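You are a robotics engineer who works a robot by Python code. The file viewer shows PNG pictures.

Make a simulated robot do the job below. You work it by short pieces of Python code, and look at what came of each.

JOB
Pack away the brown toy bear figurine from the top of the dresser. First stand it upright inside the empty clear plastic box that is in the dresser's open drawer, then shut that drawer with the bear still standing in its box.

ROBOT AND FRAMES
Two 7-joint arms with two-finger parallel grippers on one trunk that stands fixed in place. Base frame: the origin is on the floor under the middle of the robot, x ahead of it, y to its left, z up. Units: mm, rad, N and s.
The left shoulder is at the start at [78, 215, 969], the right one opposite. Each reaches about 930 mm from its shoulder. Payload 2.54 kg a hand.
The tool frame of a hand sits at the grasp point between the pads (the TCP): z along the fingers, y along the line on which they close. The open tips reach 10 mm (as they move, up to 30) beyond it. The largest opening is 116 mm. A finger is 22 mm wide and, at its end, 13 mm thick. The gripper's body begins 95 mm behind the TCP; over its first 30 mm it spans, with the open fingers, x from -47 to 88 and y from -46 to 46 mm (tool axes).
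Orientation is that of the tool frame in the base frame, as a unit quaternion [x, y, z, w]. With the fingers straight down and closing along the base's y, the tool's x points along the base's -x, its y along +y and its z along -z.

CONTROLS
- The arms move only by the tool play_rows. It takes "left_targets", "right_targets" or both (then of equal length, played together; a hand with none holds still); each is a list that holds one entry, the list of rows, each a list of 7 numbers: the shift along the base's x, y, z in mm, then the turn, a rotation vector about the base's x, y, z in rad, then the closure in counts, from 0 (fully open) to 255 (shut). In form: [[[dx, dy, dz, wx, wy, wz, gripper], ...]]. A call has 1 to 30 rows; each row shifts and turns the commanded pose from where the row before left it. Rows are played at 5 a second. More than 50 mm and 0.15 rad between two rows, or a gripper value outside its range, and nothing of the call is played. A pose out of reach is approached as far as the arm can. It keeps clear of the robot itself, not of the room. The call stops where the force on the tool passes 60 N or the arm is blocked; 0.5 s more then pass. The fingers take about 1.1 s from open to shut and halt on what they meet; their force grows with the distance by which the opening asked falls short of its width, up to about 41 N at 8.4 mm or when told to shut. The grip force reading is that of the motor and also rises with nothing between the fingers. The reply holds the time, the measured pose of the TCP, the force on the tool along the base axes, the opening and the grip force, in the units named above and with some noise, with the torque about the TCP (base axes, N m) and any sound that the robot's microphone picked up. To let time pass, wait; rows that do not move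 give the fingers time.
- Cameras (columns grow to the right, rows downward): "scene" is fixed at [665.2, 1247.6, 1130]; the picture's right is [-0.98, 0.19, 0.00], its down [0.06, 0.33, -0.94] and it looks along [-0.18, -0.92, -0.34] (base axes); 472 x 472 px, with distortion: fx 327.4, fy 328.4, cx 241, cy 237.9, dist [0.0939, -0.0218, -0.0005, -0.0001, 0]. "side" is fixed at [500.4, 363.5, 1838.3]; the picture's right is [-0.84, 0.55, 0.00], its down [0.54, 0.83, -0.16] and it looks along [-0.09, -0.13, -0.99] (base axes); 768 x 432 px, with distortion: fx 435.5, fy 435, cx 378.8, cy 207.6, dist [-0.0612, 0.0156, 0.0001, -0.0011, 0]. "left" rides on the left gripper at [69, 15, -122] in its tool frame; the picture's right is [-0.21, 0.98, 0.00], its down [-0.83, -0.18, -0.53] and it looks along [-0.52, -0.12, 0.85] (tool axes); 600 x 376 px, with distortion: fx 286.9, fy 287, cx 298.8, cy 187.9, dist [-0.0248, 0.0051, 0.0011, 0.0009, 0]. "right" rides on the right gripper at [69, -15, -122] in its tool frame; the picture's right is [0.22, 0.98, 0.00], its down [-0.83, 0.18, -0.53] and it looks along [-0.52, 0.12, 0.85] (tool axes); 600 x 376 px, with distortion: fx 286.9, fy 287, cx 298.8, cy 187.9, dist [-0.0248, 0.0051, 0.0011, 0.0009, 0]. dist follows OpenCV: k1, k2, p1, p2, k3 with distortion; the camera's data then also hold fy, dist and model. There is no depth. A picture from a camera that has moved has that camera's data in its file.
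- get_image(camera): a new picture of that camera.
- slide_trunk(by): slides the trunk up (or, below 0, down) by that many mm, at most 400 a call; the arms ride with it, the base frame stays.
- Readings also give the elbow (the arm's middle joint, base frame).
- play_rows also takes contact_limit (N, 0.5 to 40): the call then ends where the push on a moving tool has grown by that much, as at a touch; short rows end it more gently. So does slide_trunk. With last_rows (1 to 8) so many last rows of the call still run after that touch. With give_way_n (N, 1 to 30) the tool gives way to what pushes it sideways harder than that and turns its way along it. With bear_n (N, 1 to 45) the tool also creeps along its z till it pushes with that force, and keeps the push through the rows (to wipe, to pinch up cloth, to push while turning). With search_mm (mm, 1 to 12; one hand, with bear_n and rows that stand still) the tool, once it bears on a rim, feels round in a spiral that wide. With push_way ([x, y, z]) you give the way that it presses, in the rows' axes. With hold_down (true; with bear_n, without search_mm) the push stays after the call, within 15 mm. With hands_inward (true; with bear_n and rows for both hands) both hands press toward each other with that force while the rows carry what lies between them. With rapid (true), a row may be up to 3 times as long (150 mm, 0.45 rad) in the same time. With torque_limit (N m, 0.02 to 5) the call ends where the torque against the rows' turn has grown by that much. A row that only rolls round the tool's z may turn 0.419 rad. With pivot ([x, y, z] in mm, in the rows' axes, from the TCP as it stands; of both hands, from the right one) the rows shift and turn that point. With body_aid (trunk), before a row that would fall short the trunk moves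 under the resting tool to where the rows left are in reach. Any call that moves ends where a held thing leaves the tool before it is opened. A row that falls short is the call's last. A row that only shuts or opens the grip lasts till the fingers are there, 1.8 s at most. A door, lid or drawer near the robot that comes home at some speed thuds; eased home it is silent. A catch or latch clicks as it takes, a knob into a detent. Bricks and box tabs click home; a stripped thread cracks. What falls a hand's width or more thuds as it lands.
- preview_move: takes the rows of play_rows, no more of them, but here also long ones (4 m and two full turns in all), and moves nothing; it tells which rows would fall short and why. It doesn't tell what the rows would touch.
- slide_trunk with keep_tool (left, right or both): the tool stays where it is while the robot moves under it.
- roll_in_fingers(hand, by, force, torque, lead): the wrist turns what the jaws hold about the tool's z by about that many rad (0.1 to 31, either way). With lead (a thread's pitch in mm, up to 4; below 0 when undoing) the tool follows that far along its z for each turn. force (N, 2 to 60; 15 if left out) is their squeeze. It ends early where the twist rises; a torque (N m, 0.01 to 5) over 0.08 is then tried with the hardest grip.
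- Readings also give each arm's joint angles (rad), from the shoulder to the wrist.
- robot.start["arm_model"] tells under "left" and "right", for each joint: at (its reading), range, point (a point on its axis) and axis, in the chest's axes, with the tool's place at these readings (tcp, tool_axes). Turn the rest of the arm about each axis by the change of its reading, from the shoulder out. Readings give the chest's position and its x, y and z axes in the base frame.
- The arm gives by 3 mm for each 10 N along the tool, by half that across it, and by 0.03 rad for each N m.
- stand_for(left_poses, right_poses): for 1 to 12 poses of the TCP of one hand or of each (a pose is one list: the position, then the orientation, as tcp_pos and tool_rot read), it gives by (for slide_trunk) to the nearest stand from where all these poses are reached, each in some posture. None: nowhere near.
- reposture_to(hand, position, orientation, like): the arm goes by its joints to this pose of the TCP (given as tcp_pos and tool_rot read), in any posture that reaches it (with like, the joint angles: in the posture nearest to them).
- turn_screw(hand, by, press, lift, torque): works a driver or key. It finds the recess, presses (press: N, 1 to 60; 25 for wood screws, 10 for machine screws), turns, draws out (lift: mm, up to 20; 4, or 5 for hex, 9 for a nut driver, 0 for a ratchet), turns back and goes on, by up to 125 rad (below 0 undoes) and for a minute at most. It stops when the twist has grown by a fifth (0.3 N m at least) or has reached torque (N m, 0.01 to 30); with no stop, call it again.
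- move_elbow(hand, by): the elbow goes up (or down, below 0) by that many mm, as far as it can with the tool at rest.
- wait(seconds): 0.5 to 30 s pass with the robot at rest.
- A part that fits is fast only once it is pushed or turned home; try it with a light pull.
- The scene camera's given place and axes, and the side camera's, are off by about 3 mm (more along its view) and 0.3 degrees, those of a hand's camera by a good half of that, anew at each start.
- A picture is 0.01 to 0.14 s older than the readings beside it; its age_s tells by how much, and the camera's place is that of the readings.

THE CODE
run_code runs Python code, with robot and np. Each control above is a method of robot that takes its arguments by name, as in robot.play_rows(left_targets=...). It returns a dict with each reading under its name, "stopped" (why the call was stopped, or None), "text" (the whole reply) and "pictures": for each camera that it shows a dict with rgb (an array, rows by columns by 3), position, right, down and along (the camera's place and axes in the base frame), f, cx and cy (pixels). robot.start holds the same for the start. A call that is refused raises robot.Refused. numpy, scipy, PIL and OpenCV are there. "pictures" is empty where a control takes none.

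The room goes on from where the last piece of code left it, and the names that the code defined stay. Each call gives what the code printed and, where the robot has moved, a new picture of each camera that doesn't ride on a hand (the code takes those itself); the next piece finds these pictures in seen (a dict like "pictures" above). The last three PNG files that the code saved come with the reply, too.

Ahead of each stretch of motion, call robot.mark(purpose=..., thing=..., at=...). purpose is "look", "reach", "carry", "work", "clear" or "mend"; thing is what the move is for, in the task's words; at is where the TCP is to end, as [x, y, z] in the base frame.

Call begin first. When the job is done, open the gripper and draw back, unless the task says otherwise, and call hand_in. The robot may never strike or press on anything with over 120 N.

Request:
begin()

```text
The code runs in /workdir/runs/start0.
time: 0.0
left_tcp_pos: [305.7, 464.1, 1237.6]
left_tool_rot: [0.001, 1.0, 0.002, 0.001]
left_wrist_force: [-0.2, 0.1, -0.3]
left_ft_torque: [0.0, -0.01, 0.0]
left_opening: 115.9
left_finger_force: 0.0
left_joint angles: [2.927, -0.091, 1.941, 1.121, 0.258, 2.011, 2.063]
left_elbow: [161.4, 199.0, 1307.9]
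right_tcp_pos: [329.7, 42.7, 1216.1]
right_tool_rot: [0.0, 1.0, 0.0, 0.0]
right_wrist_force: [-0.2, 0.5, -0.7]
right_ft_torque: [-0.01, 0.02, 0.02]
right_opening: 116.1
right_finger_force: 0.2
right_joint angles: [2.742, 0.113, -1.71, 1.141, -0.457, 2.011, -1.93]
right_elbow: [218.9, -234.5, 1290.9]
trunk travel left (down, up): [-205.0, 84.0]
chest position: [47.9, -1.2, 968.7]
chest axes: [[1.0, 0.0004, 0.0], [-0.0004, 1.0, 0.0], [0.0, 0.0, 1.0]]
at 0 s; pictures: scene, side
```

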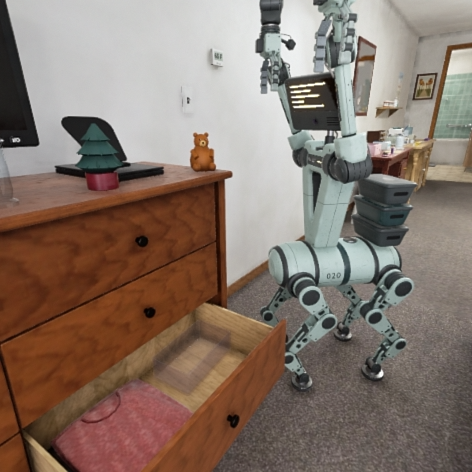

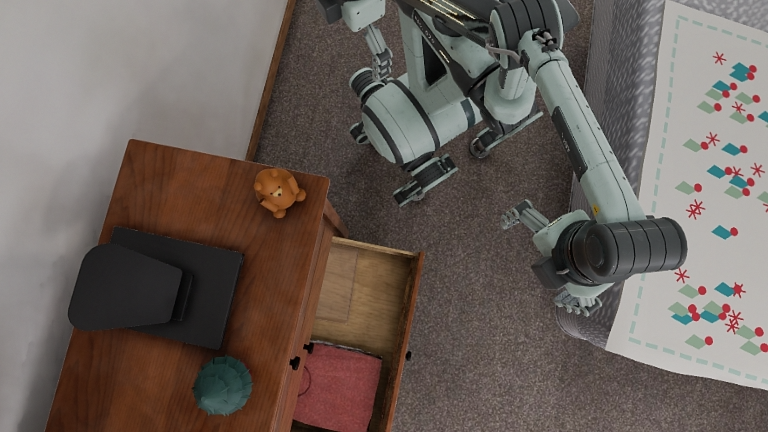

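```python
import numpy as np, cv2
from PIL import Image
s=robot.start
print(s.keys())
print(s['arm_model'])
for k,p in s['pictures'].items():
    print(k,{a:b for a,b in p.items() if a!='rgb'})
def save(p,name,box=None,scale=1):
    im=Image.fromarray(p['rgb'])
    if box: im=im.crop(box)
    im=im.resize((int(im.width*scale),int(im.height*scale)),Image.BICUBIC)
    im.save(name)
P0=dict(s['pictures'])
save(P0['scene'],'a.png',None,2.5)
save(P0['side'],'b.png',(200,130,500,432),4)
```

```text
dict_keys(['stopped', 'text', 'time', 'left_tcp_pos', 'left_tool_rot', 'left_wrist_force', 'left_ft_torque', 'left_opening', 'left_finger_force', 'left_joint angles', 'left_elbow', 'right_tcp_pos', 'right_tool_rot', 'right_wrist_force', 'right_ft_torque', 'right_opening', 'right_finger_force', 'right_joint angles', 'right_elbow', 'trunk travel left (down, up)', 'chest position', 'chest axes', 'pictures', 'arm_model'])
{'left': {'at': [2.92622, -0.09111, 1.94046, 1.1212, 0.25883, 2.00992, 2.06228], 'range': [[-1.15192, 2.96706], [-0.40143, 2.56563], [-2.56563, 2.56563], [0.03491, 2.51327], [-2.86234, 2.86234], [-2.00713, 2.00713], [-3.00197, 3.00197]], 'point': [[30.0, 150.6, 0.0], [30.0, 215.0, 0.0], [52.3, 205.4, 102.1], [111.9, 201.7, 340.6], [158.9, 278.7, 404.6], [257.6, 462.9, 503.6], [257.7, 463.0, 448.6]], 'axis': [[0.0, -1.0, 0.0], [-0.9769, 0.0, 0.2136], [-0.2128, 0.0911, -0.9729], [-0.9039, 0.3599, 0.2314], [-0.4267, -0.7967, -0.4279], [-0.8815, 0.4722, 0.0], [-0.0015, -0.0027, 1.0]], 'slides': [False, False, False, False, False, False, False], 'tcp': [257.9, 463.5, 268.6], 'tool_axes': [[-1.0, 0.0003, -0.0015], [0.0003, 1.0, 0.0027], [0.0015, 0.0027, -1.0]]}, 'right': {'at': [2.74156, 0.11362, -1.71112, 1.14145, -0.45797, 2.00992, -1.93016], 'range': [[-1.15192, 2.96706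], [-0.40143, 2.56563], [-2.56563, 2.56563], [0.03491, 2.51327], [-2.86234, 2.86234], [-2.00713, 2.00713], [-3.00197, 3.00197]], 'point': [[30.0, -150.6, 0.0], [30.0, -215.0, 0.0], [70.6, -226.9, 96.1], [168.9, -235.0, 321.3], [209.1, -153.1, 383.8], [282.6, 42.8, 482.1], [282.6, 42.8, 427.1]], 'axis': [[0.0, -1.0, 0.0], [0.921, 0.0, -0.3895], [0.3869, -0.1134, 0.9151], [-0.9058, 0.1389, 0.4002], [0.3179, 0.8473, 0.4254], [-0.9363, 0.3513, 0.0001], [0.0, 0.0002, -1.0]], 'slides': [False, False, False, False, False, False, False], 'tcp': [282.6, 42.9, 247.1], 'tool_axes': [[-1.0, -0.0004, 0.0], [-0.0004, 1.0, 0.0002], [0.0, 0.0002, -1.0]]}}
scene {'position': array([ 665.2, 1247.6, 1130. ]), 'right': array([-0.9823,  0.1874,  0.    ]), 'down': array([ 0.0638,  0.3344, -0.9403]), 'along': array([-0.1762, -0.9236, -0.3404]), 'f': 327.4, 'cx': 241.0, 'cy': 237.9, 'fy': 328.4, 'dist': array([ 0.0939, -0.0218, -0.0005, -0.0001,  0.    ]), 'model': 'radial', 'age_s': 0.037}
right {'position': array([ 260.3,   27.2, 1337.7]), 'right': array([-2.156e-01,  9.764e-01,  4.000e-04]), 'down': array([0.8264, 0.1824, 0.5327]), 'along': array([ 0.5201,  0.1152, -0.8463]), 'f': 286.9, 'cx': 298.8, 'cy': 187.9, 'fy': 287.0, 'dist': array([-0.0248,  0.0051,  0.0011,  0.0009,  0.    ]), 'model': 'radial', 'age_s': 0.048}
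left {'position': array([ 236.8,  477.5, 1359.5]), 'right': array([0.214 , 0.9768, 0.0038]), 'down': array([ 0.8256, -0.1829,  0.5339]), 'along': array([ 0.5222, -0.1111, -0.8456]), 'f': 286.9, 'cx': 298.8, 'cy': 187.9, 'fy': 287.0, 'dist': array([-0.0248,  0.0051,  0.0011,  0.0009,  0.    ]), 'model': 'radial', 'age_s': 0.023}
side {'position': array([ 500.4,  363.5, 1838.3]), 'right': array([-0.8357,  0.5492,  0.    ]), 'down': array([ 0.5422,  0.8251, -0.159 ]), 'along': array([-0.0873, -0.1328, -0.9873]), 'f': 435.5, 'cx': 378.8, 'cy': 207.6, 'fy': 435.0, 'dist': array([-0.0612,  0.0156,  0.0001, -0.0011,  0.    ]), 'model': 'radial', 'age_s': 0.034}
at 0 s; pictures: a.png, b.png
```

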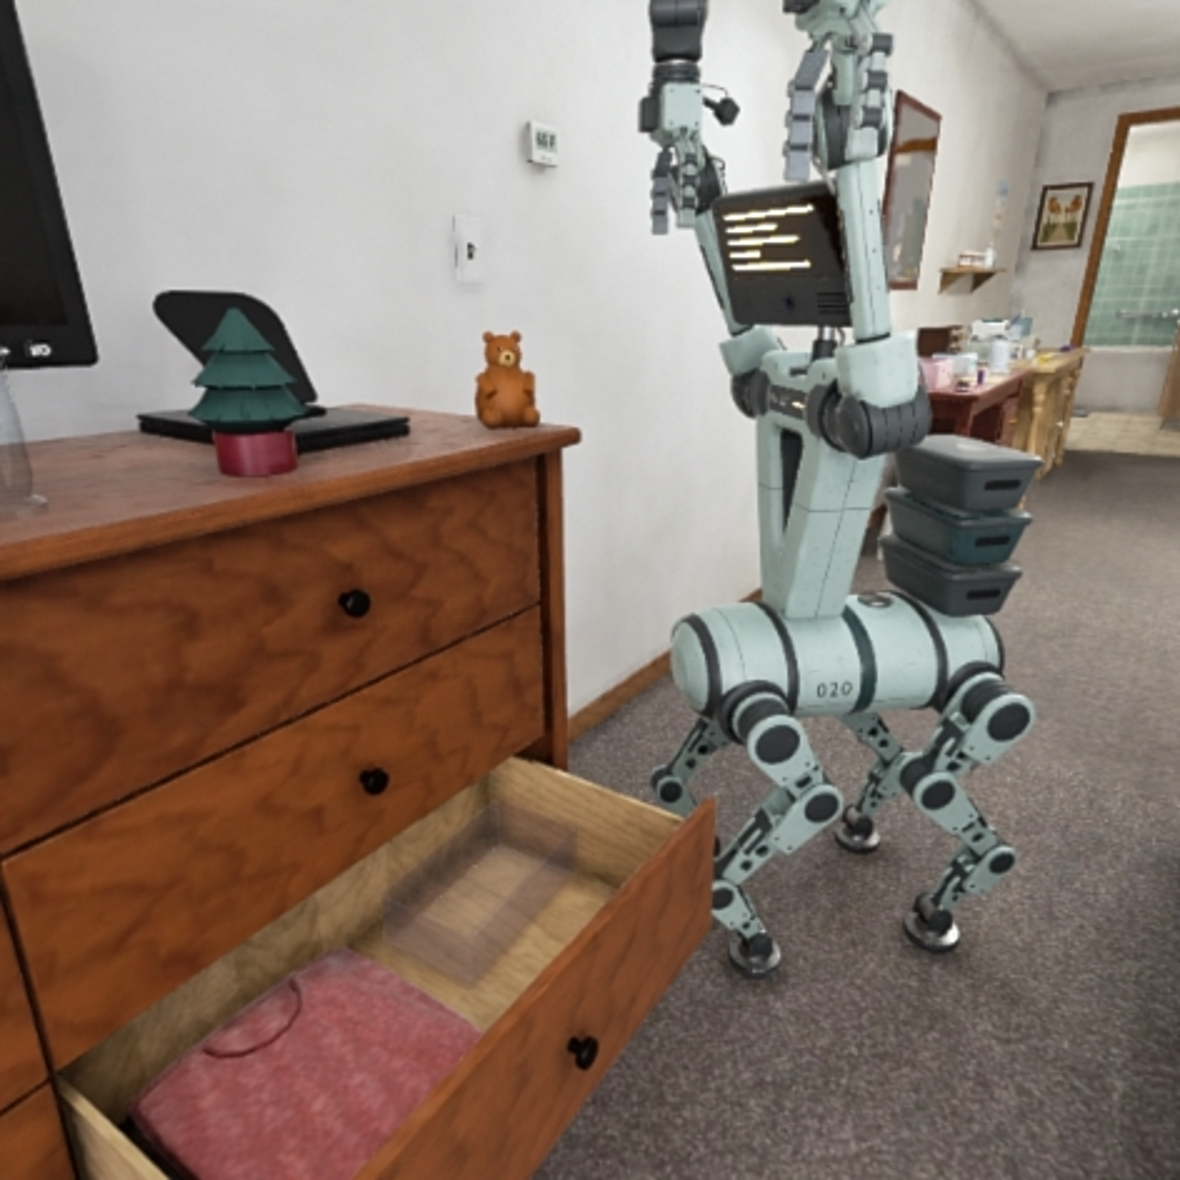

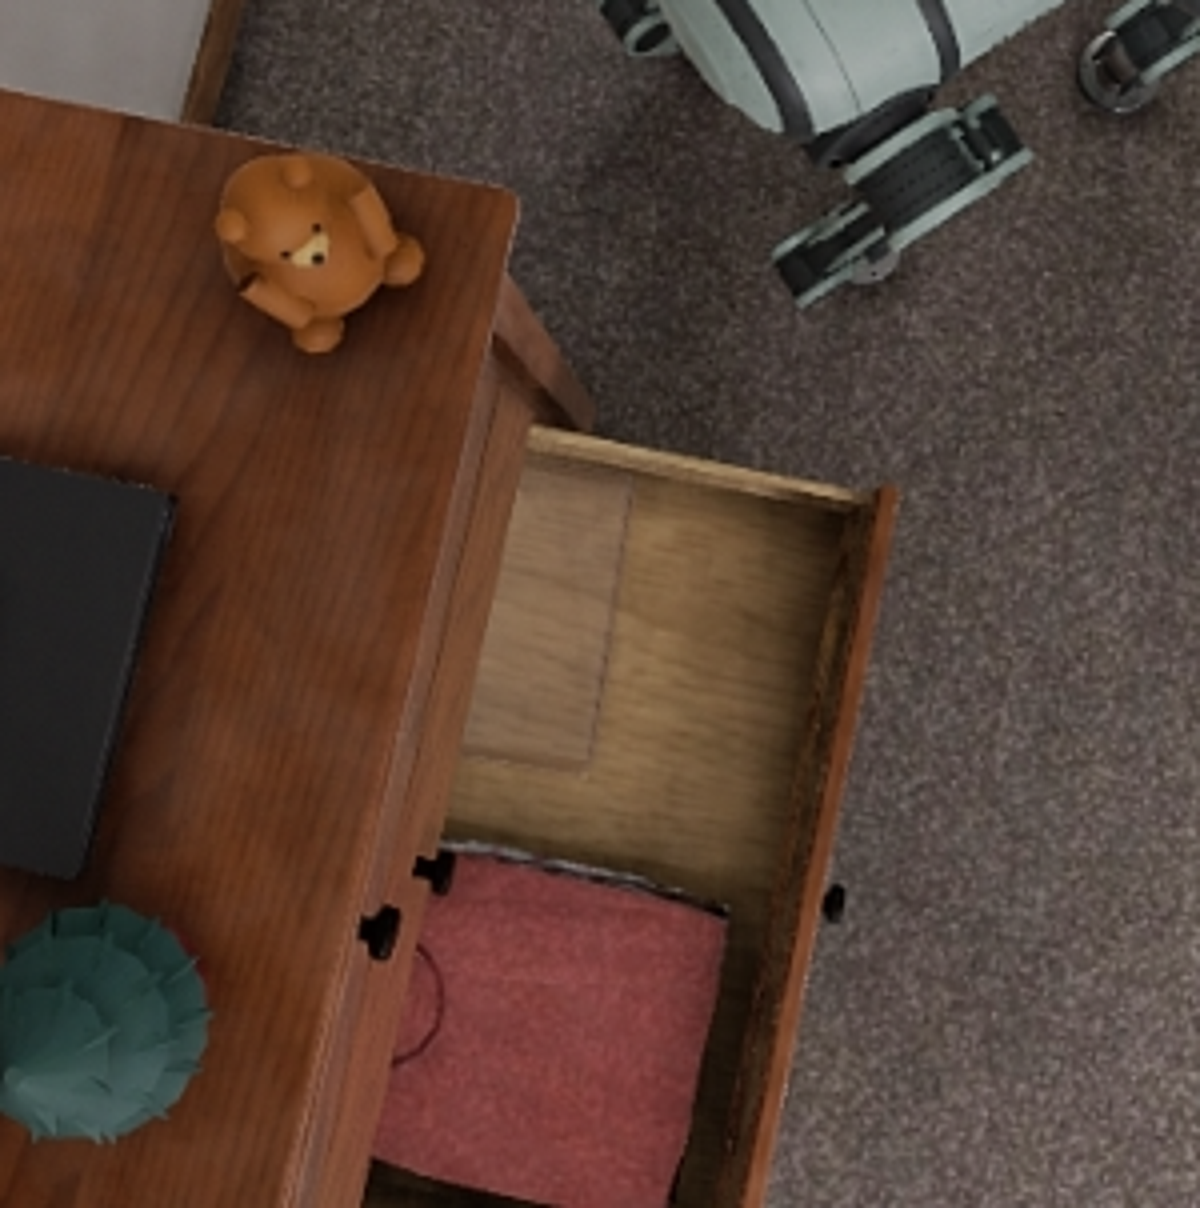

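```python
for c in ['left','right']:
    r=robot.get_image(camera=c)
    P0[c]=r['pictures'][c]
    print(r['text'])
    print({a:b for a,b in P0[c].items() if a!='rgb'})
    save(P0[c],c+'.png',None,2)
```

```text
taken
{'position': array([ 236.8,  477.5, 1359.5]), 'right': array([0.214 , 0.9768, 0.0038]), 'down': array([ 0.8256, -0.1829,  0.5339]), 'along': array([ 0.5222, -0.1111, -0.8456]), 'f': 286.9, 'cx': 298.8, 'cy': 187.9, 'fy': 287.0, 'dist': array([-0.0248,  0.0051,  0.0011,  0.0009,  0.    ]), 'model': 'radial', 'age_s': 0.023}
taken
{'position': array([ 260.3,   27.2, 1337.7]), 'right': array([-2.156e-01,  9.764e-01,  4.000e-04]), 'down': array([0.8264, 0.1824, 0.5327]), 'along': array([ 0.5201,  0.1152, -0.8463]), 'f': 286.9, 'cx': 298.8, 'cy': 187.9, 'fy': 287.0, 'dist': array([-0.0248,  0.0051,  0.0011,  0.0009,  0.    ]), 'model': 'radial', 'age_s': 0.048}
at 0 s; pictures: left.png, right.png
```

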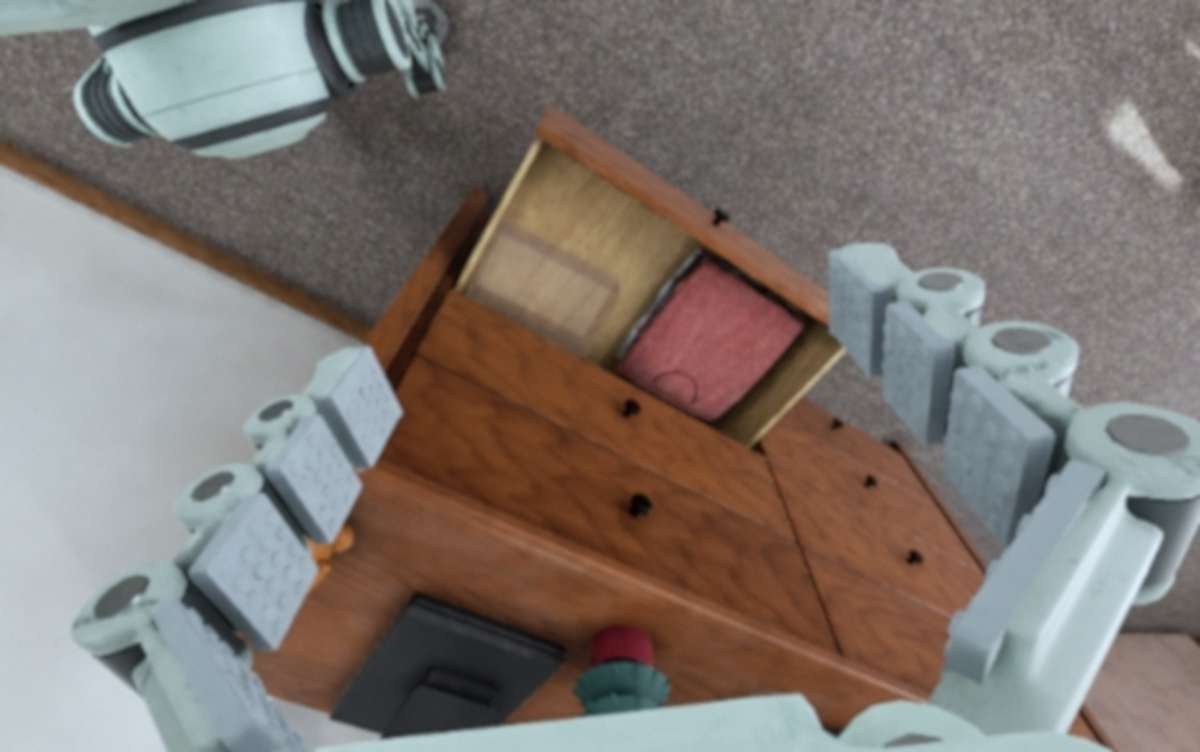

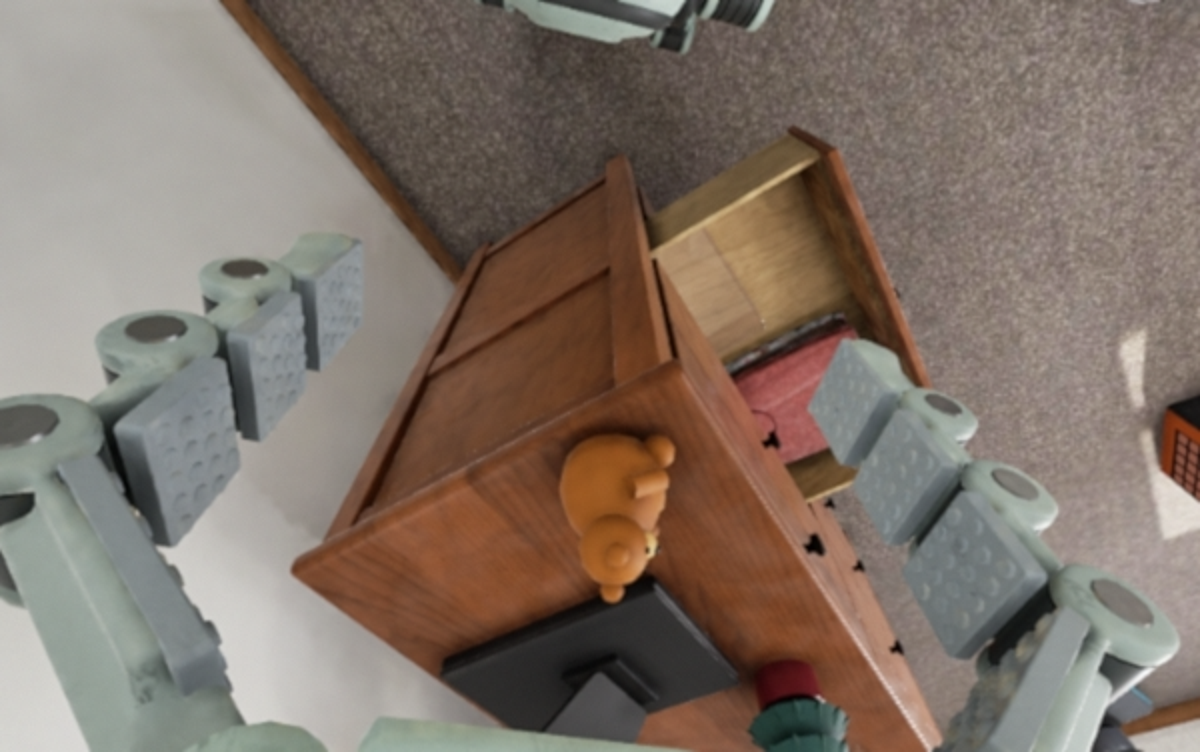

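```python
from scipy.spatial.transform import Rotation as Rot
np.set_printoptions(precision=1,suppress=True)
def KD(p): return np.array([[p['f'],0,p['cx']],[0,p['fy'],p['cy']],[0,0,1]]),np.array(p['dist'],float)
def RM(p): return np.array([p['right'],p['down'],p['along']])
def ray(p,u,v):
    K,D=KD(p)
    n=cv2.undistortPoints(np.array([[[u,v]]],float),K,D)[0,0]
    d=RM(p).T@np.array([n[0],n[1],1]); return np.array(p['position'],float),d/np.linalg.norm(d)
def proj(p,X):
    K,D=KD(p); X=np.atleast_2d(np.array(X,float))
    c=(X-p['position'])@RM(p).T
    return cv2.projectPoints(c,np.zeros(3),np.zeros(3),K,D)[0][:,0]
def tri(obs):
    A=np.zeros((3,3));b=np.zeros(3)
    for p,u,v in obs:
        o,d=ray(p,u,v);M=np.eye(3)-np.outer(d,d);A+=M;b+=M@o
    X=np.linalg.solve(A,b)
    return X,[np.round(proj(p,X)[0]-[u,v],1).tolist() for p,u,v in obs]
def onz(p,u,v,z):
    o,d=ray(p,u,v);return o+d*(z-o[2])/d[2]
def sc(u,v): return (P0['scene'],(u+.5)/2.5-.5,(v+.5)/2.5-.5)
def sd(u,v): return (P0['side'],(u+.5)/4-.5+200,(v+.5)/4-.5+130)
def L(u,v): return (P0['left'],(u+.5)/2-.5,(v+.5)/2-.5)
def R_(u,v): return (P0['right'],(u+.5)/2-.5,(v+.5)/2-.5)
print('top corner',tri([sc(578,430),sd(517,192),R_(676,361)]))
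print('drawer front top corner',tri([sc(712,799),sd(893,487),R_(832,152),L(541,130)]))
print('knob open',tri([sc(586,1052),sd(836,903),L(721,215)]))
print('knob mid',tri([sc(375,781),sd(440,872),L(631,407),R_(772,438)]))
print('knob top',tri([sc(356,604),sd(385,932),L(640,504),R_(817,544)]))
print('nose',tri([sc(509,357),sd(318,259),R_(655,548)]))
print('ear near robot (its left)',tri([sc(516,336),sd(297,175),R_(619,556)]))
print('ear far',tri([sc(489,337),sd(231,224),R_(612,593)]))
print('foot',tri([sc(531,417),sd(404,262),R_(660,450)]))
print('foot2',tri([sc(492,418),sd(318,335)]))
save(P0['scene'],'a.png',(130,290,290,420),7)
save(P0['left'],'b.png',(210,40,370,200),7)
save(P0['right'],'c.png',(310,50,450,200),7)
```

```text
top corner (array([477.2, 134.4, 956.6]), [[3.1, 1.1], [-1.4, 0.4], [-1.9, 5.0]])
drawer front top corner (array([348. , 372.6, 515.5]), [[1.9, 0.2], [-0.4, 0.8], [-0.9, 1.9], [-1.2, -0.5]])
knob open (array([558.2, 619.7, 412. ]), [[1.9, 0.4], [-0.7, 0.3], [-0.2, 0.7]])
knob mid (array([760.7, 419. , 620.4]), [[1.8, 0.8], [0.1, 0.2], [0.1, 0.1], [-0.8, 1.5]])
knob top (array([760.6, 421.2, 832.8]), [[2.1, 0.2], [-0.4, 1.1], [0.8, 0.1], [-1.5, 0.6]])
nose (array([ 572.9,  137.2, 1053.7]), [[1.4, 0.6], [-0.9, 0.9], [-0.9, 1.8]])
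ear near robot (its left) (array([ 559.5,  106.2, 1077.8]), [[1.5, 0.6], [-1.2, 1.2], [-1.1, 1.9]])
ear far (array([ 595.9,  109.7, 1077.8]), [[1.3, 0.2], [-1.1, 1.5], [-1.2, 0.8]])
foot (array([545. , 139.9, 977.4]), [[2.0, 0.8], [-1.3, 0.9], [-1.1, 2.5]])
foot2 (array([600.4, 148.3, 980.5]), [[1.0, 0.1], [-1.4, 0.8]])
at 0 s; pictures: a.png, b.png, c.png
```

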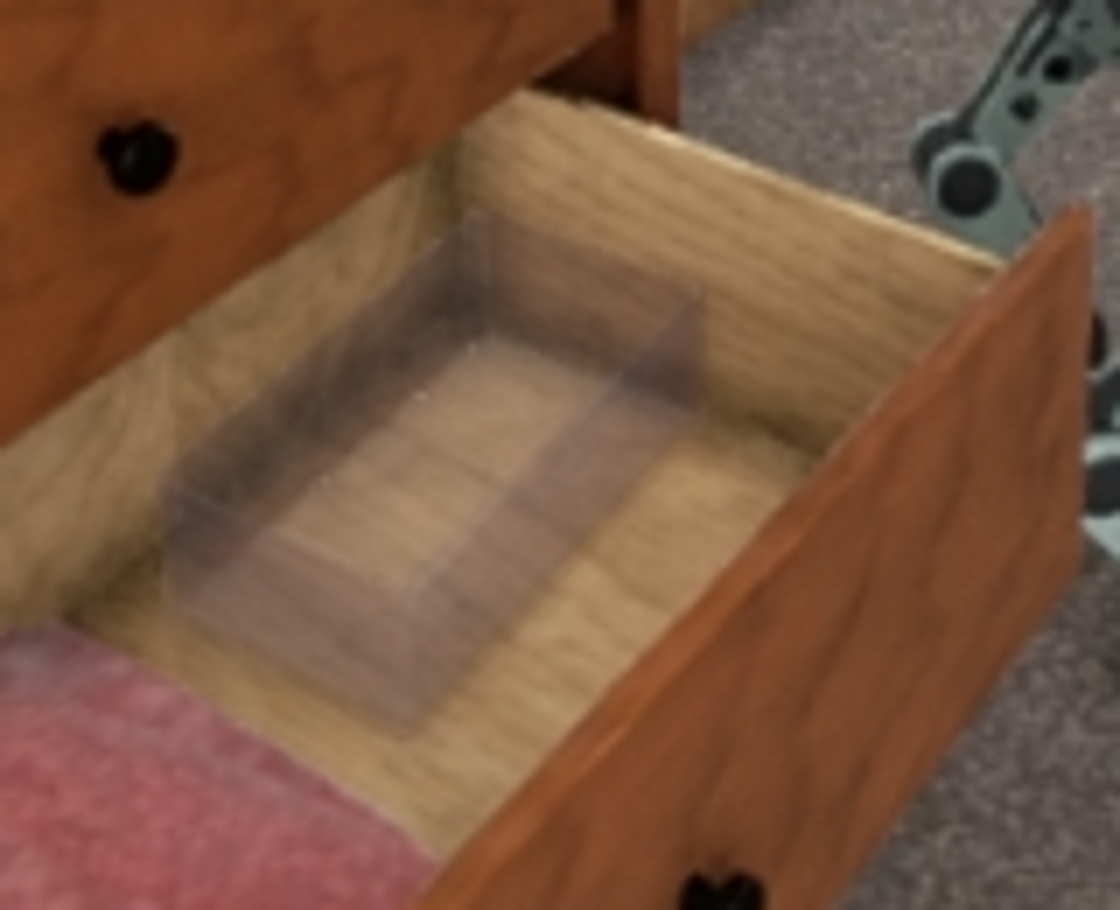

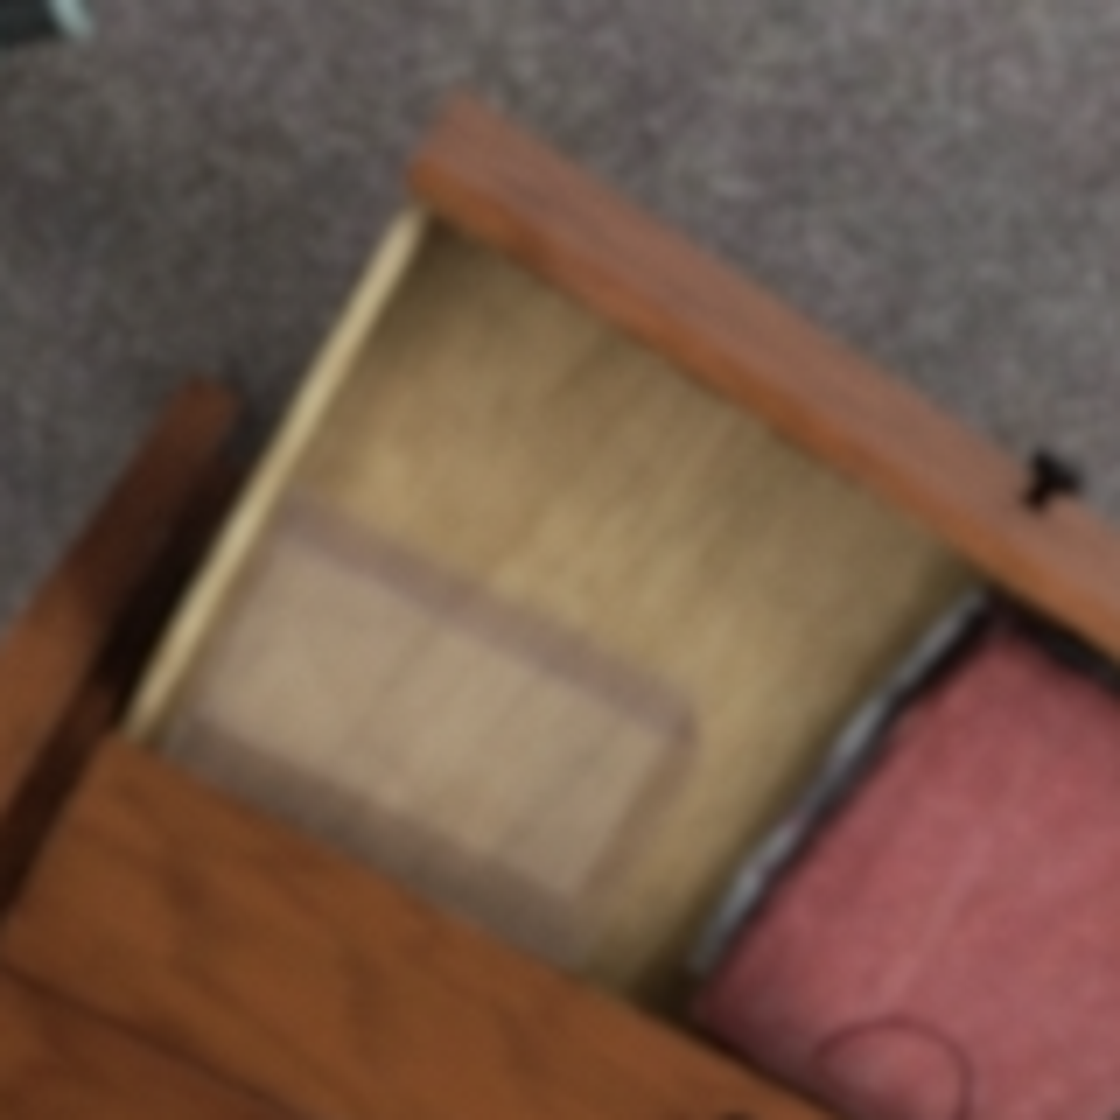

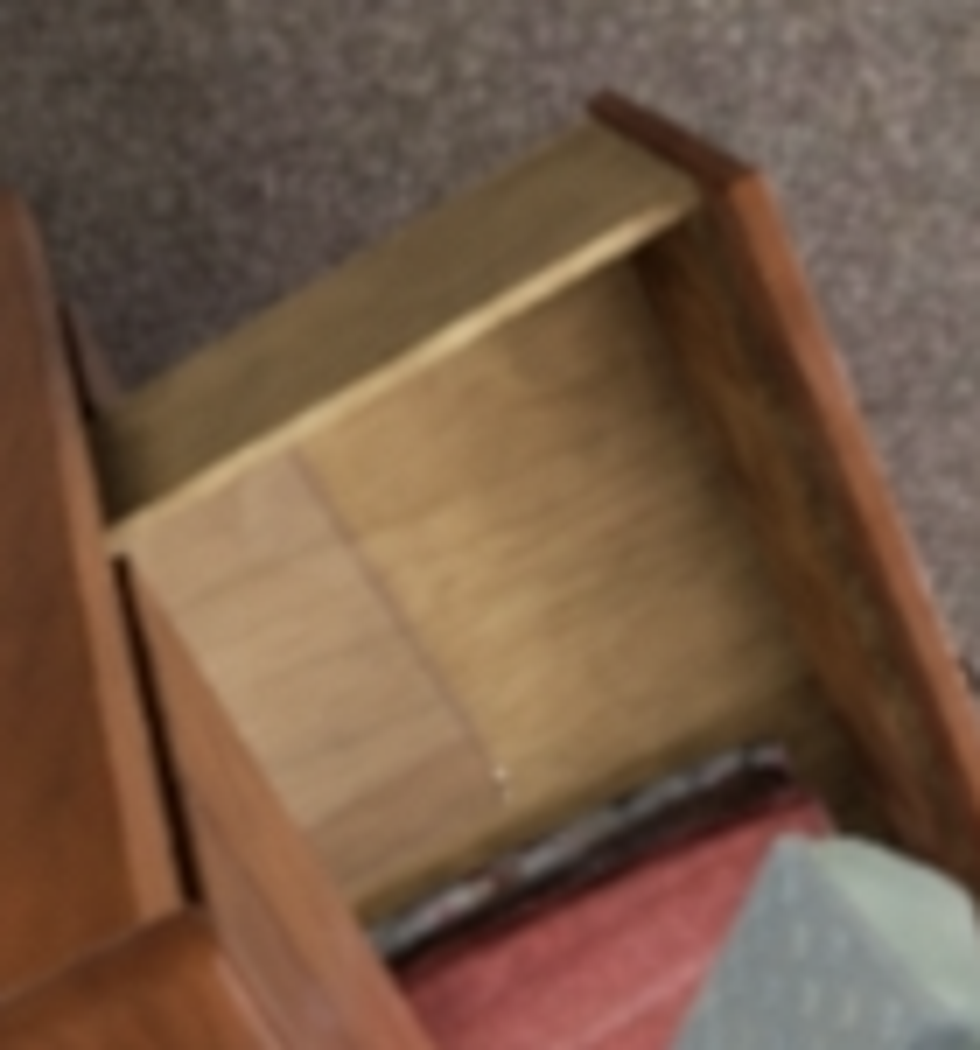

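```python
def sc7(u,v): return (P0['scene'],(u+.5)/7-.5+130,(v+.5)/7-.5+290)
def L7(u,v): return (P0['left'],(u+.5)/7-.5+210,(v+.5)/7-.5+40)
def R7(u,v): return (P0['right'],(u+.5)/7-.5+310,(v+.5)/7-.5+50)
pts={
'topc':[sc(578,430),sd(517,192),R_(678,366)],
'dfc':[sc7(1090,203),sd(897,489),R7(760,175),L7(412,165)],
'dfb':[sc7(1083,555),R7(607,90),L7(462,90)],
'k0':[sc(586,1052),sd(836,903),L(721,215)],
'k1':[sc(375,781),sd(440,872),L(631,407),R_(772,438)],
'k2':[sc(356,604),sd(385,932),L(640,504),R_(817,544)],
'nose':[sc(509,357),sd(318,259),R_(655,548)],
'earL':[sc(516,336),sd(297,175),R_(619,556)],
'earR':[sc(489,337),sd(231,224),R_(612,593)],
'foot':[sc(531,417),sd(404,262),R_(660,450)],
'box_far_front_top':[sc7(408,603),sd(590,768),L7(692,745),R7(505,800)],
'box_near_front_top':[sc7(705,283),sd(633,478),L7(270,528)],
'box_far_front_bot':[sc7(405,742),L7(685,695)],
'box_near_front_bot':[sc7(703,412),L7(297,487)],
'box_far_back_bot':[sc7(175,605),L7(572,898)],
'box_near_back_bot':[sc7(490,332),L7(198,708)],
}
for k,o in pts.items(): print(k,tri(o))
from scipy.optimize import least_squares
import copy
def adj(p,x):
    q=dict(p);R=Rot.from_rotvec(x[3:]).as_matrix()
    q['position']=p['position']+x[:3]
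    for a in ['right','down','along']: q[a]=R@p[a]
    return q
names=['scene','side','left','right']
def bundle(pts):
    keys=list(pts);X0=np.array([tri(pts[k])[0] for k in keys])
    def f(x):
        cams={id(P0[n]):adj(P0[n],x[6*i:6*i+6]) for i,n in enumerate(names)}
        X=x[24:].reshape(-1,3);r=[]
        for i,k in enumerate(keys):
            for p,u,v in pts[k]: r+=list((proj(cams[id(p)],X[i])[0]-[u,v])/0.6)
        for i,n in enumerate(names):
            w=1 if i<2 else .6
            r+=list(x[6*i:6*i+3]/(3*w))+list(x[6*i+3:6*i+6]/(0.005*w))
        return np.array(r)
    x=least_squares(f,np.r_[np.zeros(24),X0.ravel()],loss='soft_l1',x_scale=np.r_[np.tile([1,1,1,.001,.001,.001],4),np.ones(X0.size)]).x
    return {n:adj(P0[n],x[6*i:6*i+6]) for i,n in enumerate(names)},dict(zip(keys,x[24:].reshape(-1,3))),x[:24].reshape(4,6)
C0,X,corr=bundle(pts)
print(corr*[1,1,1,57.3,57.3,57.3])
for k in X: print(k,X[k])
save(P0['scene'],'a.png',(180,120,240,185),16)
save(P0['side'],'b.png',(240,155,340,235),12)
save(P0['right'],'c.png',(260,170,370,310),8)
```

```text
topc (array([478.2, 135.9, 958.1]), [[2.9, 0.7], [-1.5, 1.1], [-2.1, 3.7]])
dfc (array([344.5, 373.6, 519.5]), [[2.2, -0.0], [-0.2, -0.2], [-2.0, 2.2], [0.5, -0.0]])
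dfb (array([342.5, 375.6, 320.2]), [[1.6, 0.6], [-0.3, 1.7], [-1.1, 0.2]])
k0 (array([558.2, 619.7, 412. ]), [[1.9, 0.4], [-0.7, 0.3], [-0.2, 0.7]])
k1 (array([760.7, 419. , 620.4]), [[1.8, 0.8], [0.1, 0.2], [0.1, 0.1], [-0.8, 1.5]])
k2 (array([760.6, 421.2, 832.8]), [[2.1, 0.2], [-0.4, 1.1], [0.8, 0.1], [-1.5, 0.6]])
nose (array([ 572.9,  137.2, 1053.7]), [[1.4, 0.6], [-0.9, 0.9], [-0.9, 1.8]])
earL (array([ 559.5,  106.2, 1077.8]), [[1.5, 0.6], [-1.2, 1.2], [-1.1, 1.9]])
earR (array([ 595.9,  109.7, 1077.8]), [[1.3, 0.2], [-1.1, 1.5], [-1.2, 0.8]])
foot (array([545. , 139.9, 977.4]), [[2.0, 0.8], [-1.3, 0.9], [-1.1, 2.5]])
box_far_front_top (array([667. , 426.5, 397.4]), [[1.7, -0.5], [-0.8, 0.9], [1.0, 0.9], [-0.8, -0.9]])
box_near_front_top (array([507.8, 246.7, 406.4]), [[1.6, 0.5], [-0.5, -0.4], [0.4, 1.5]])
box_far_front_bot (array([673.3, 419.7, 313.6]), [[1.2, 0.6], [-0.2, 1.0]])
box_near_front_bot (array([511.2, 246. , 326.9]), [[1.2, 0.5], [-0.2, 1.3]])
box_far_back_bot (array([776.8, 331.4, 327.9]), [[0.9, 0.5], [-0.1, 0.9]])
box_near_back_bot (array([617.7, 155.8, 326.1]), [[1.0, 0.5], [-0.1, 1.1]])
[[-2.4  0.3  0.6 -0.   0.1 -0.4]
 [-0.9 -0.4  1.5 -0.   0.1 -0.1]
 [-0.4  0.1  0.  -0.   0.   0. ]
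 [ 2.2 -0.1 -0.8 -0.  -0.  -0.1]]
topc [472.4 135.4 960.5]
dfc [342.1 373.6 520.7]
dfb [340.3 375.2 321.8]
k0 [554.6 619.5 413.5]
k1 [757.5 417.4 622.7]
k2 [757.1 419.5 834.6]
nose [ 568.3  135.8 1055.8]
earL [ 554.4  105.1 1080.2]
earR [ 590.7  108.6 1081.2]
foot [540.2 138.8 979.5]
box_far_front_top [662.9 424.8 396.3]
box_near_front_top [503.2 247.1 408.8]
box_far_front_bot [667.3 420.7 317.7]
box_near_front_bot [505.1 248.4 331.3]
box_far_back_bot [769.6 332.9 332.8]
box_near_back_bot [610.6 159.  331.5]
at 0 s; pictures: a.png, b.png, c.png
```

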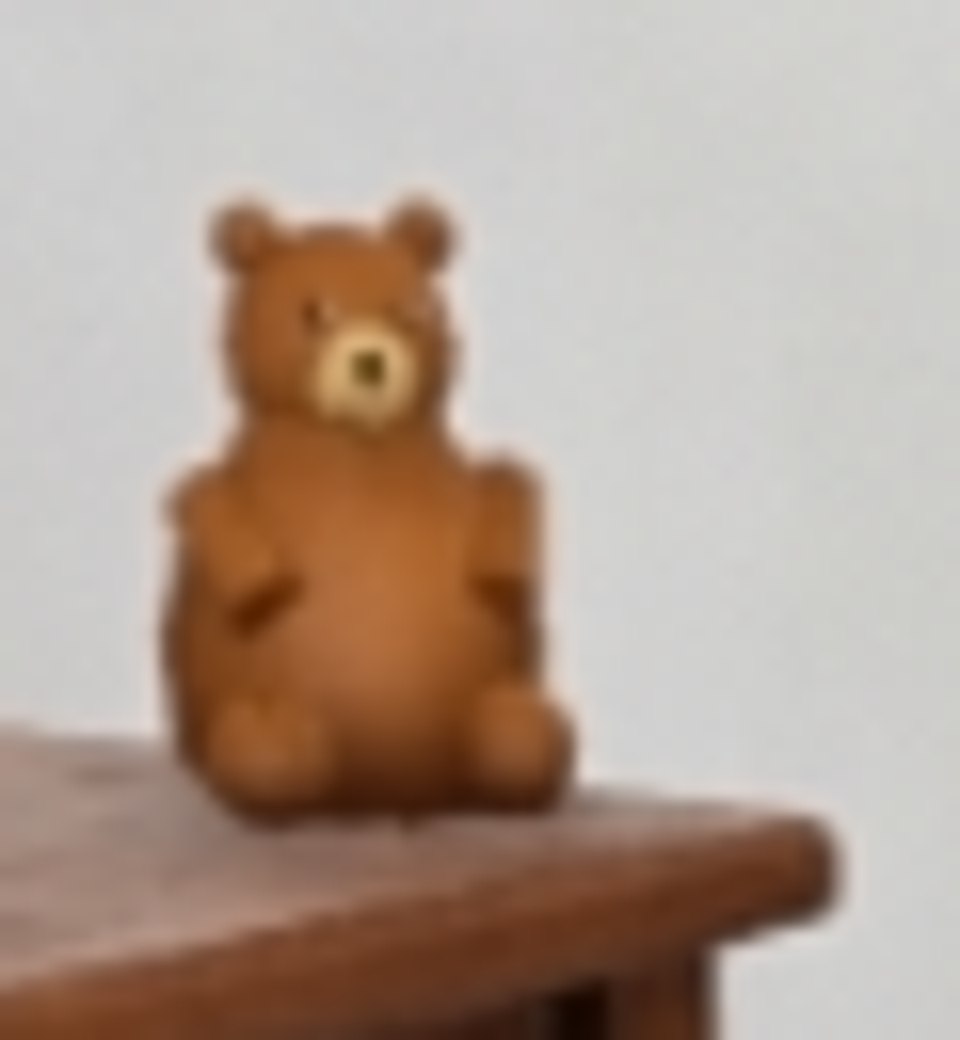

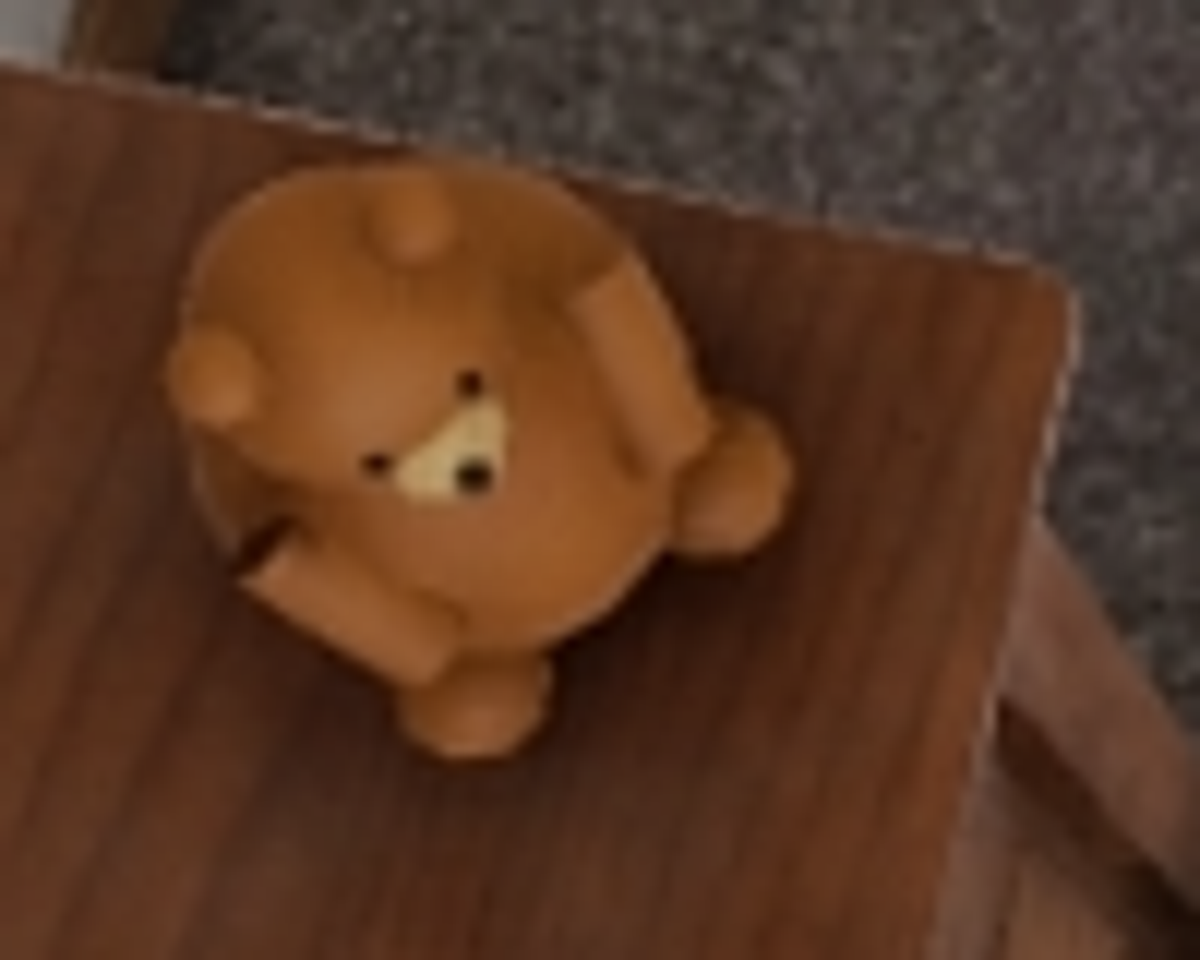

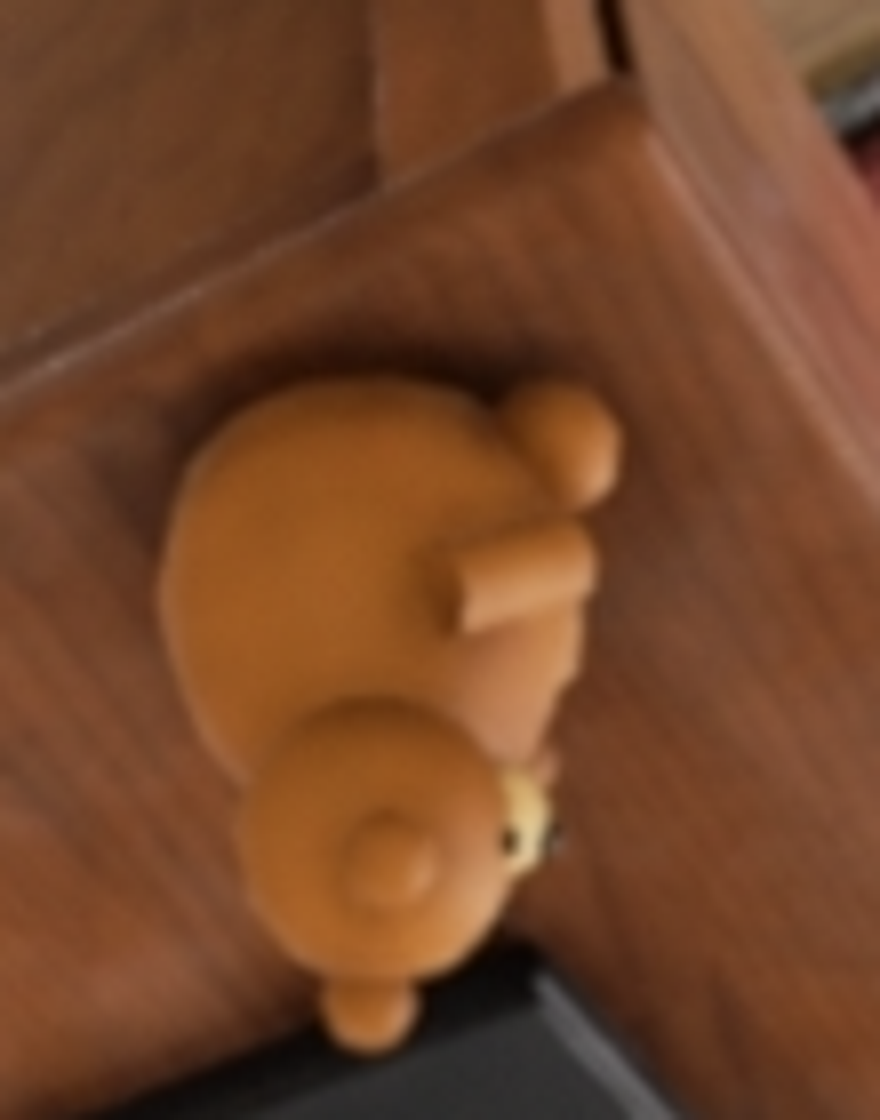

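```python
def cr(cam,off,s,u,v): return (cam,(u+.5)/s-.5+off[0],(v+.5)/s-.5+off[1])
head,e=tri([cr(C0['scene'],(180,120),16,341,340),cr(C0['right'],(260,170),8,378,841),cr(C0['side'],(240,155),12,345,330)])
print('head',head,e)
body,e=tri([cr(C0['scene'],(180,120),16,355,635),cr(C0['right'],(260,170),8,372,600),cr(C0['side'],(240,155),12,440,405)])
print('body',body,e)
def cc(o):
    for n in names:
        if o[0] is P0[n]: return (C0[n],)+o[1:]
# top edges
for o in [sd(517,205),sd(290,1200),sd(400,730),sd(0,88),sd(500,188),R_(294,570),R_(930,745)]:
    print('top',onz(*cc(o),963))
for o in [sd(897,489),sd(765,1205),sd(835,850)]:
    print('dfront',onz(*cc(o),521))
for o in [sd(175,497),sd(78,878),sd(0,457)]: print('stand',onz(*cc(o),980))
print('tree',tri([cc(sc(234,308)),cc(sd(15,1080))]))
```

```text
head [ 572.7  106.5 1059.6] [[-0.1, 0.0], [-0.0, 0.2], [0.2, -0.1]]
body [ 571.8  106.4 1000.3] [[0.1, 0.1], [-0.1, 0.5], [0.1, -0.1]]
top [476.2 141.8 963. ]
top [828.6 492.9 963. ]
top [666.4 333.8 963. ]
top [669.9 -62.  963. ]
top [478.7 129.3 963. ]
top [ 778.3 -168.4  963. ]
top [960.4 628.5 963. ]
dfront [342.3 373.8 521. ]
dfront [710.1 748.1 521. ]
dfront [529.3 568.2 521. ]
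stand [697.  177.6 980. ]
stand [830.7 309.  980. ]
stand [760.7 112.3 980. ]
tree (array([ 840. ,  371.5, 1115. ]), [[-0.3, -0.2], [0.4, -0.3]])
at 0 s; pictures: none, as the robot has not moved
```

```python
az=np.radians(45.1);U=np.array([np.cos(az),np.sin(az),0]);N=np.array([-np.sin(az),np.cos(az),0]);Z=np.array([0,0,1.])
O=np.array([471,137,0.])
def W(u,n,z): return O+u*U+n*N+z*Z
def D(p): p=np.array(p)-O; return np.array([p@U,p@N,p[2]])
for k in X: print(k,D(X[k]))
print('head',D(head))
def boxc(x):
    u,n,yaw,l,w,z0,z1=x
    a=np.array([np.cos(yaw),np.sin(yaw)]);b=np.array([-a[1],a[0]]);c={}
    for nu,su in(('far',1),('near',-1)):
        for nn,sn in(('front',1),('back',-1)):
            for nz,z in(('top',z1),('bot',z0)):
                q=np.array([u,n])+su*a*l/2+sn*b*w/2;c[f'box_{nu}_{nn}_{nz}']=W(*q,z)
    return c
bp={k:[cc(o) for o in v] for k,v in pts.items() if k.startswith('box')}
bp['box_far_back_top']=[cc(sc7(160,482))];bp['box_near_back_top']=[cc(sc7(482,205))]
def f(x):
    c=boxc(x);return np.concatenate([proj(p,c[k])[0]-[u,v] for k in bp for p,u,v in bp[k]])
res=least_squares(f,[228,-8,0,238,138,328,405],loss='soft_l1');bx=res.x
print(np.round(bx,3).tolist(),res.fun)
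for k,v in boxc(bx).items(): print(k,D(v))
def onn(p,u,v,n):
    o,d=ray(p,u,v);return o+d*(n-(o-O)@N)/(d@N)
for o in [sc7(0,447),sc7(612,35),sc7(300,243),L7(115,732),L7(800,1100)]: print('edge',D(onn(*cc(o),-26)))
def overlay(p,segs,name,box,scale):
    im=np.array(Image.fromarray(p['rgb']).crop(box).resize((int((box[2]-box[0])*scale),int((box[3]-box[1])*scale)),Image.BICUBIC))
    for a,b in segs:
        ps=np.linspace(a,b,20)
        ps=ps[(ps-p['position'])@p['along']>20]
        if len(ps)<2: continue
        q=(proj(p,ps)-box[:2]+.5)*scale-.5
        cv2.polylines(im,[np.clip(q,-1e4,1e4).round().astype(np.int32)],False,(0,255,0),1,cv2.LINE_AA)
    Image.fromarray(im).save(name)
def boxsegs(x):
    c=boxc(x);ks=list(c);return [(c[a],c[b]) for i,a in enumerate(ks) for b in ks[i+1:] if sum(s!=t for s,t in zip(a.split('_'),b.split('_')))==1]
segs=boxsegs(bx)+[(W(77,-26,524),W(730,-26,524)),(W(77,260,521),W(730,260,521))]
overlay(C0['scene'],segs,'a.png',(130,290,290,420),7)
overlay(C0['left'],segs,'b.png',(210,40,370,200),7)
overlay(C0['side'],segs,'c.png',(290,220,440,370),7)
```

```text
topc [ -0.1  -2.1 960.5]
dfc [ 76.6 258.3 520.7]
dfb [ 76.5 260.7 321.8]
k0 [400.8 281.3 413.5]
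k1 [400.9  -5.  622.7]
k2 [402.1  -3.3 834.6]
nose [  67.9  -69.8 1055.8]
earL [  36.2  -81.6 1080.2]
earR [  64.4 -104.8 1081.2]
foot [ 50.1 -47.7 979.5]
box_far_front_top [339.3  67.3 396.3]
box_near_front_top [100.7  54.9 408.8]
box_far_front_bot [339.5  61.2 317.7]
box_near_front_bot [103.   54.4 331.3]
box_far_back_bot [349.6 -73.2 332.8]
box_near_back_bot [114.1 -83.4 331.5]
head [  50.2  -93.5 1059.6]
[224.946, -10.975, 0.058, 240.177, 142.64, 327.275, 401.918] [-0.3 -1.5 -0.6  0.9  0.8  0.9  0.4 -1.8 -0.3  1.7 -0.2 -0.3  0.3  0.4
  1.2 -1.4  1.2  0.1  0.2  0.5 -0.5 -0.3 -0.2  1.  -0.4 -0.3 -0.3 -0.3
 -1.6  0.1  0.3 -0.4  0.2  1.3]
box_far_front_top [340.7  67.2 401.9]
box_far_front_bot [340.7  67.2 327.3]
box_far_back_top [349.  -75.2 401.9]
box_far_back_bot [349.  -75.2 327.3]
box_near_front_top [100.9  53.3 401.9]
box_near_front_bot [100.9  53.3 327.3]
box_near_back_top [109.2 -89.1 401.9]
box_near_back_bot [109.2 -89.1 327.3]
edge [462.7 -26.  519.3]
edge [ 71.7 -26.  514.8]
edge [301.1 -26.  518.2]
edge [ 80.5 -26.  516.2]
edge [460.8 -26.  512.2]
at 0 s; pictures: a.png, b.png, c.png
```

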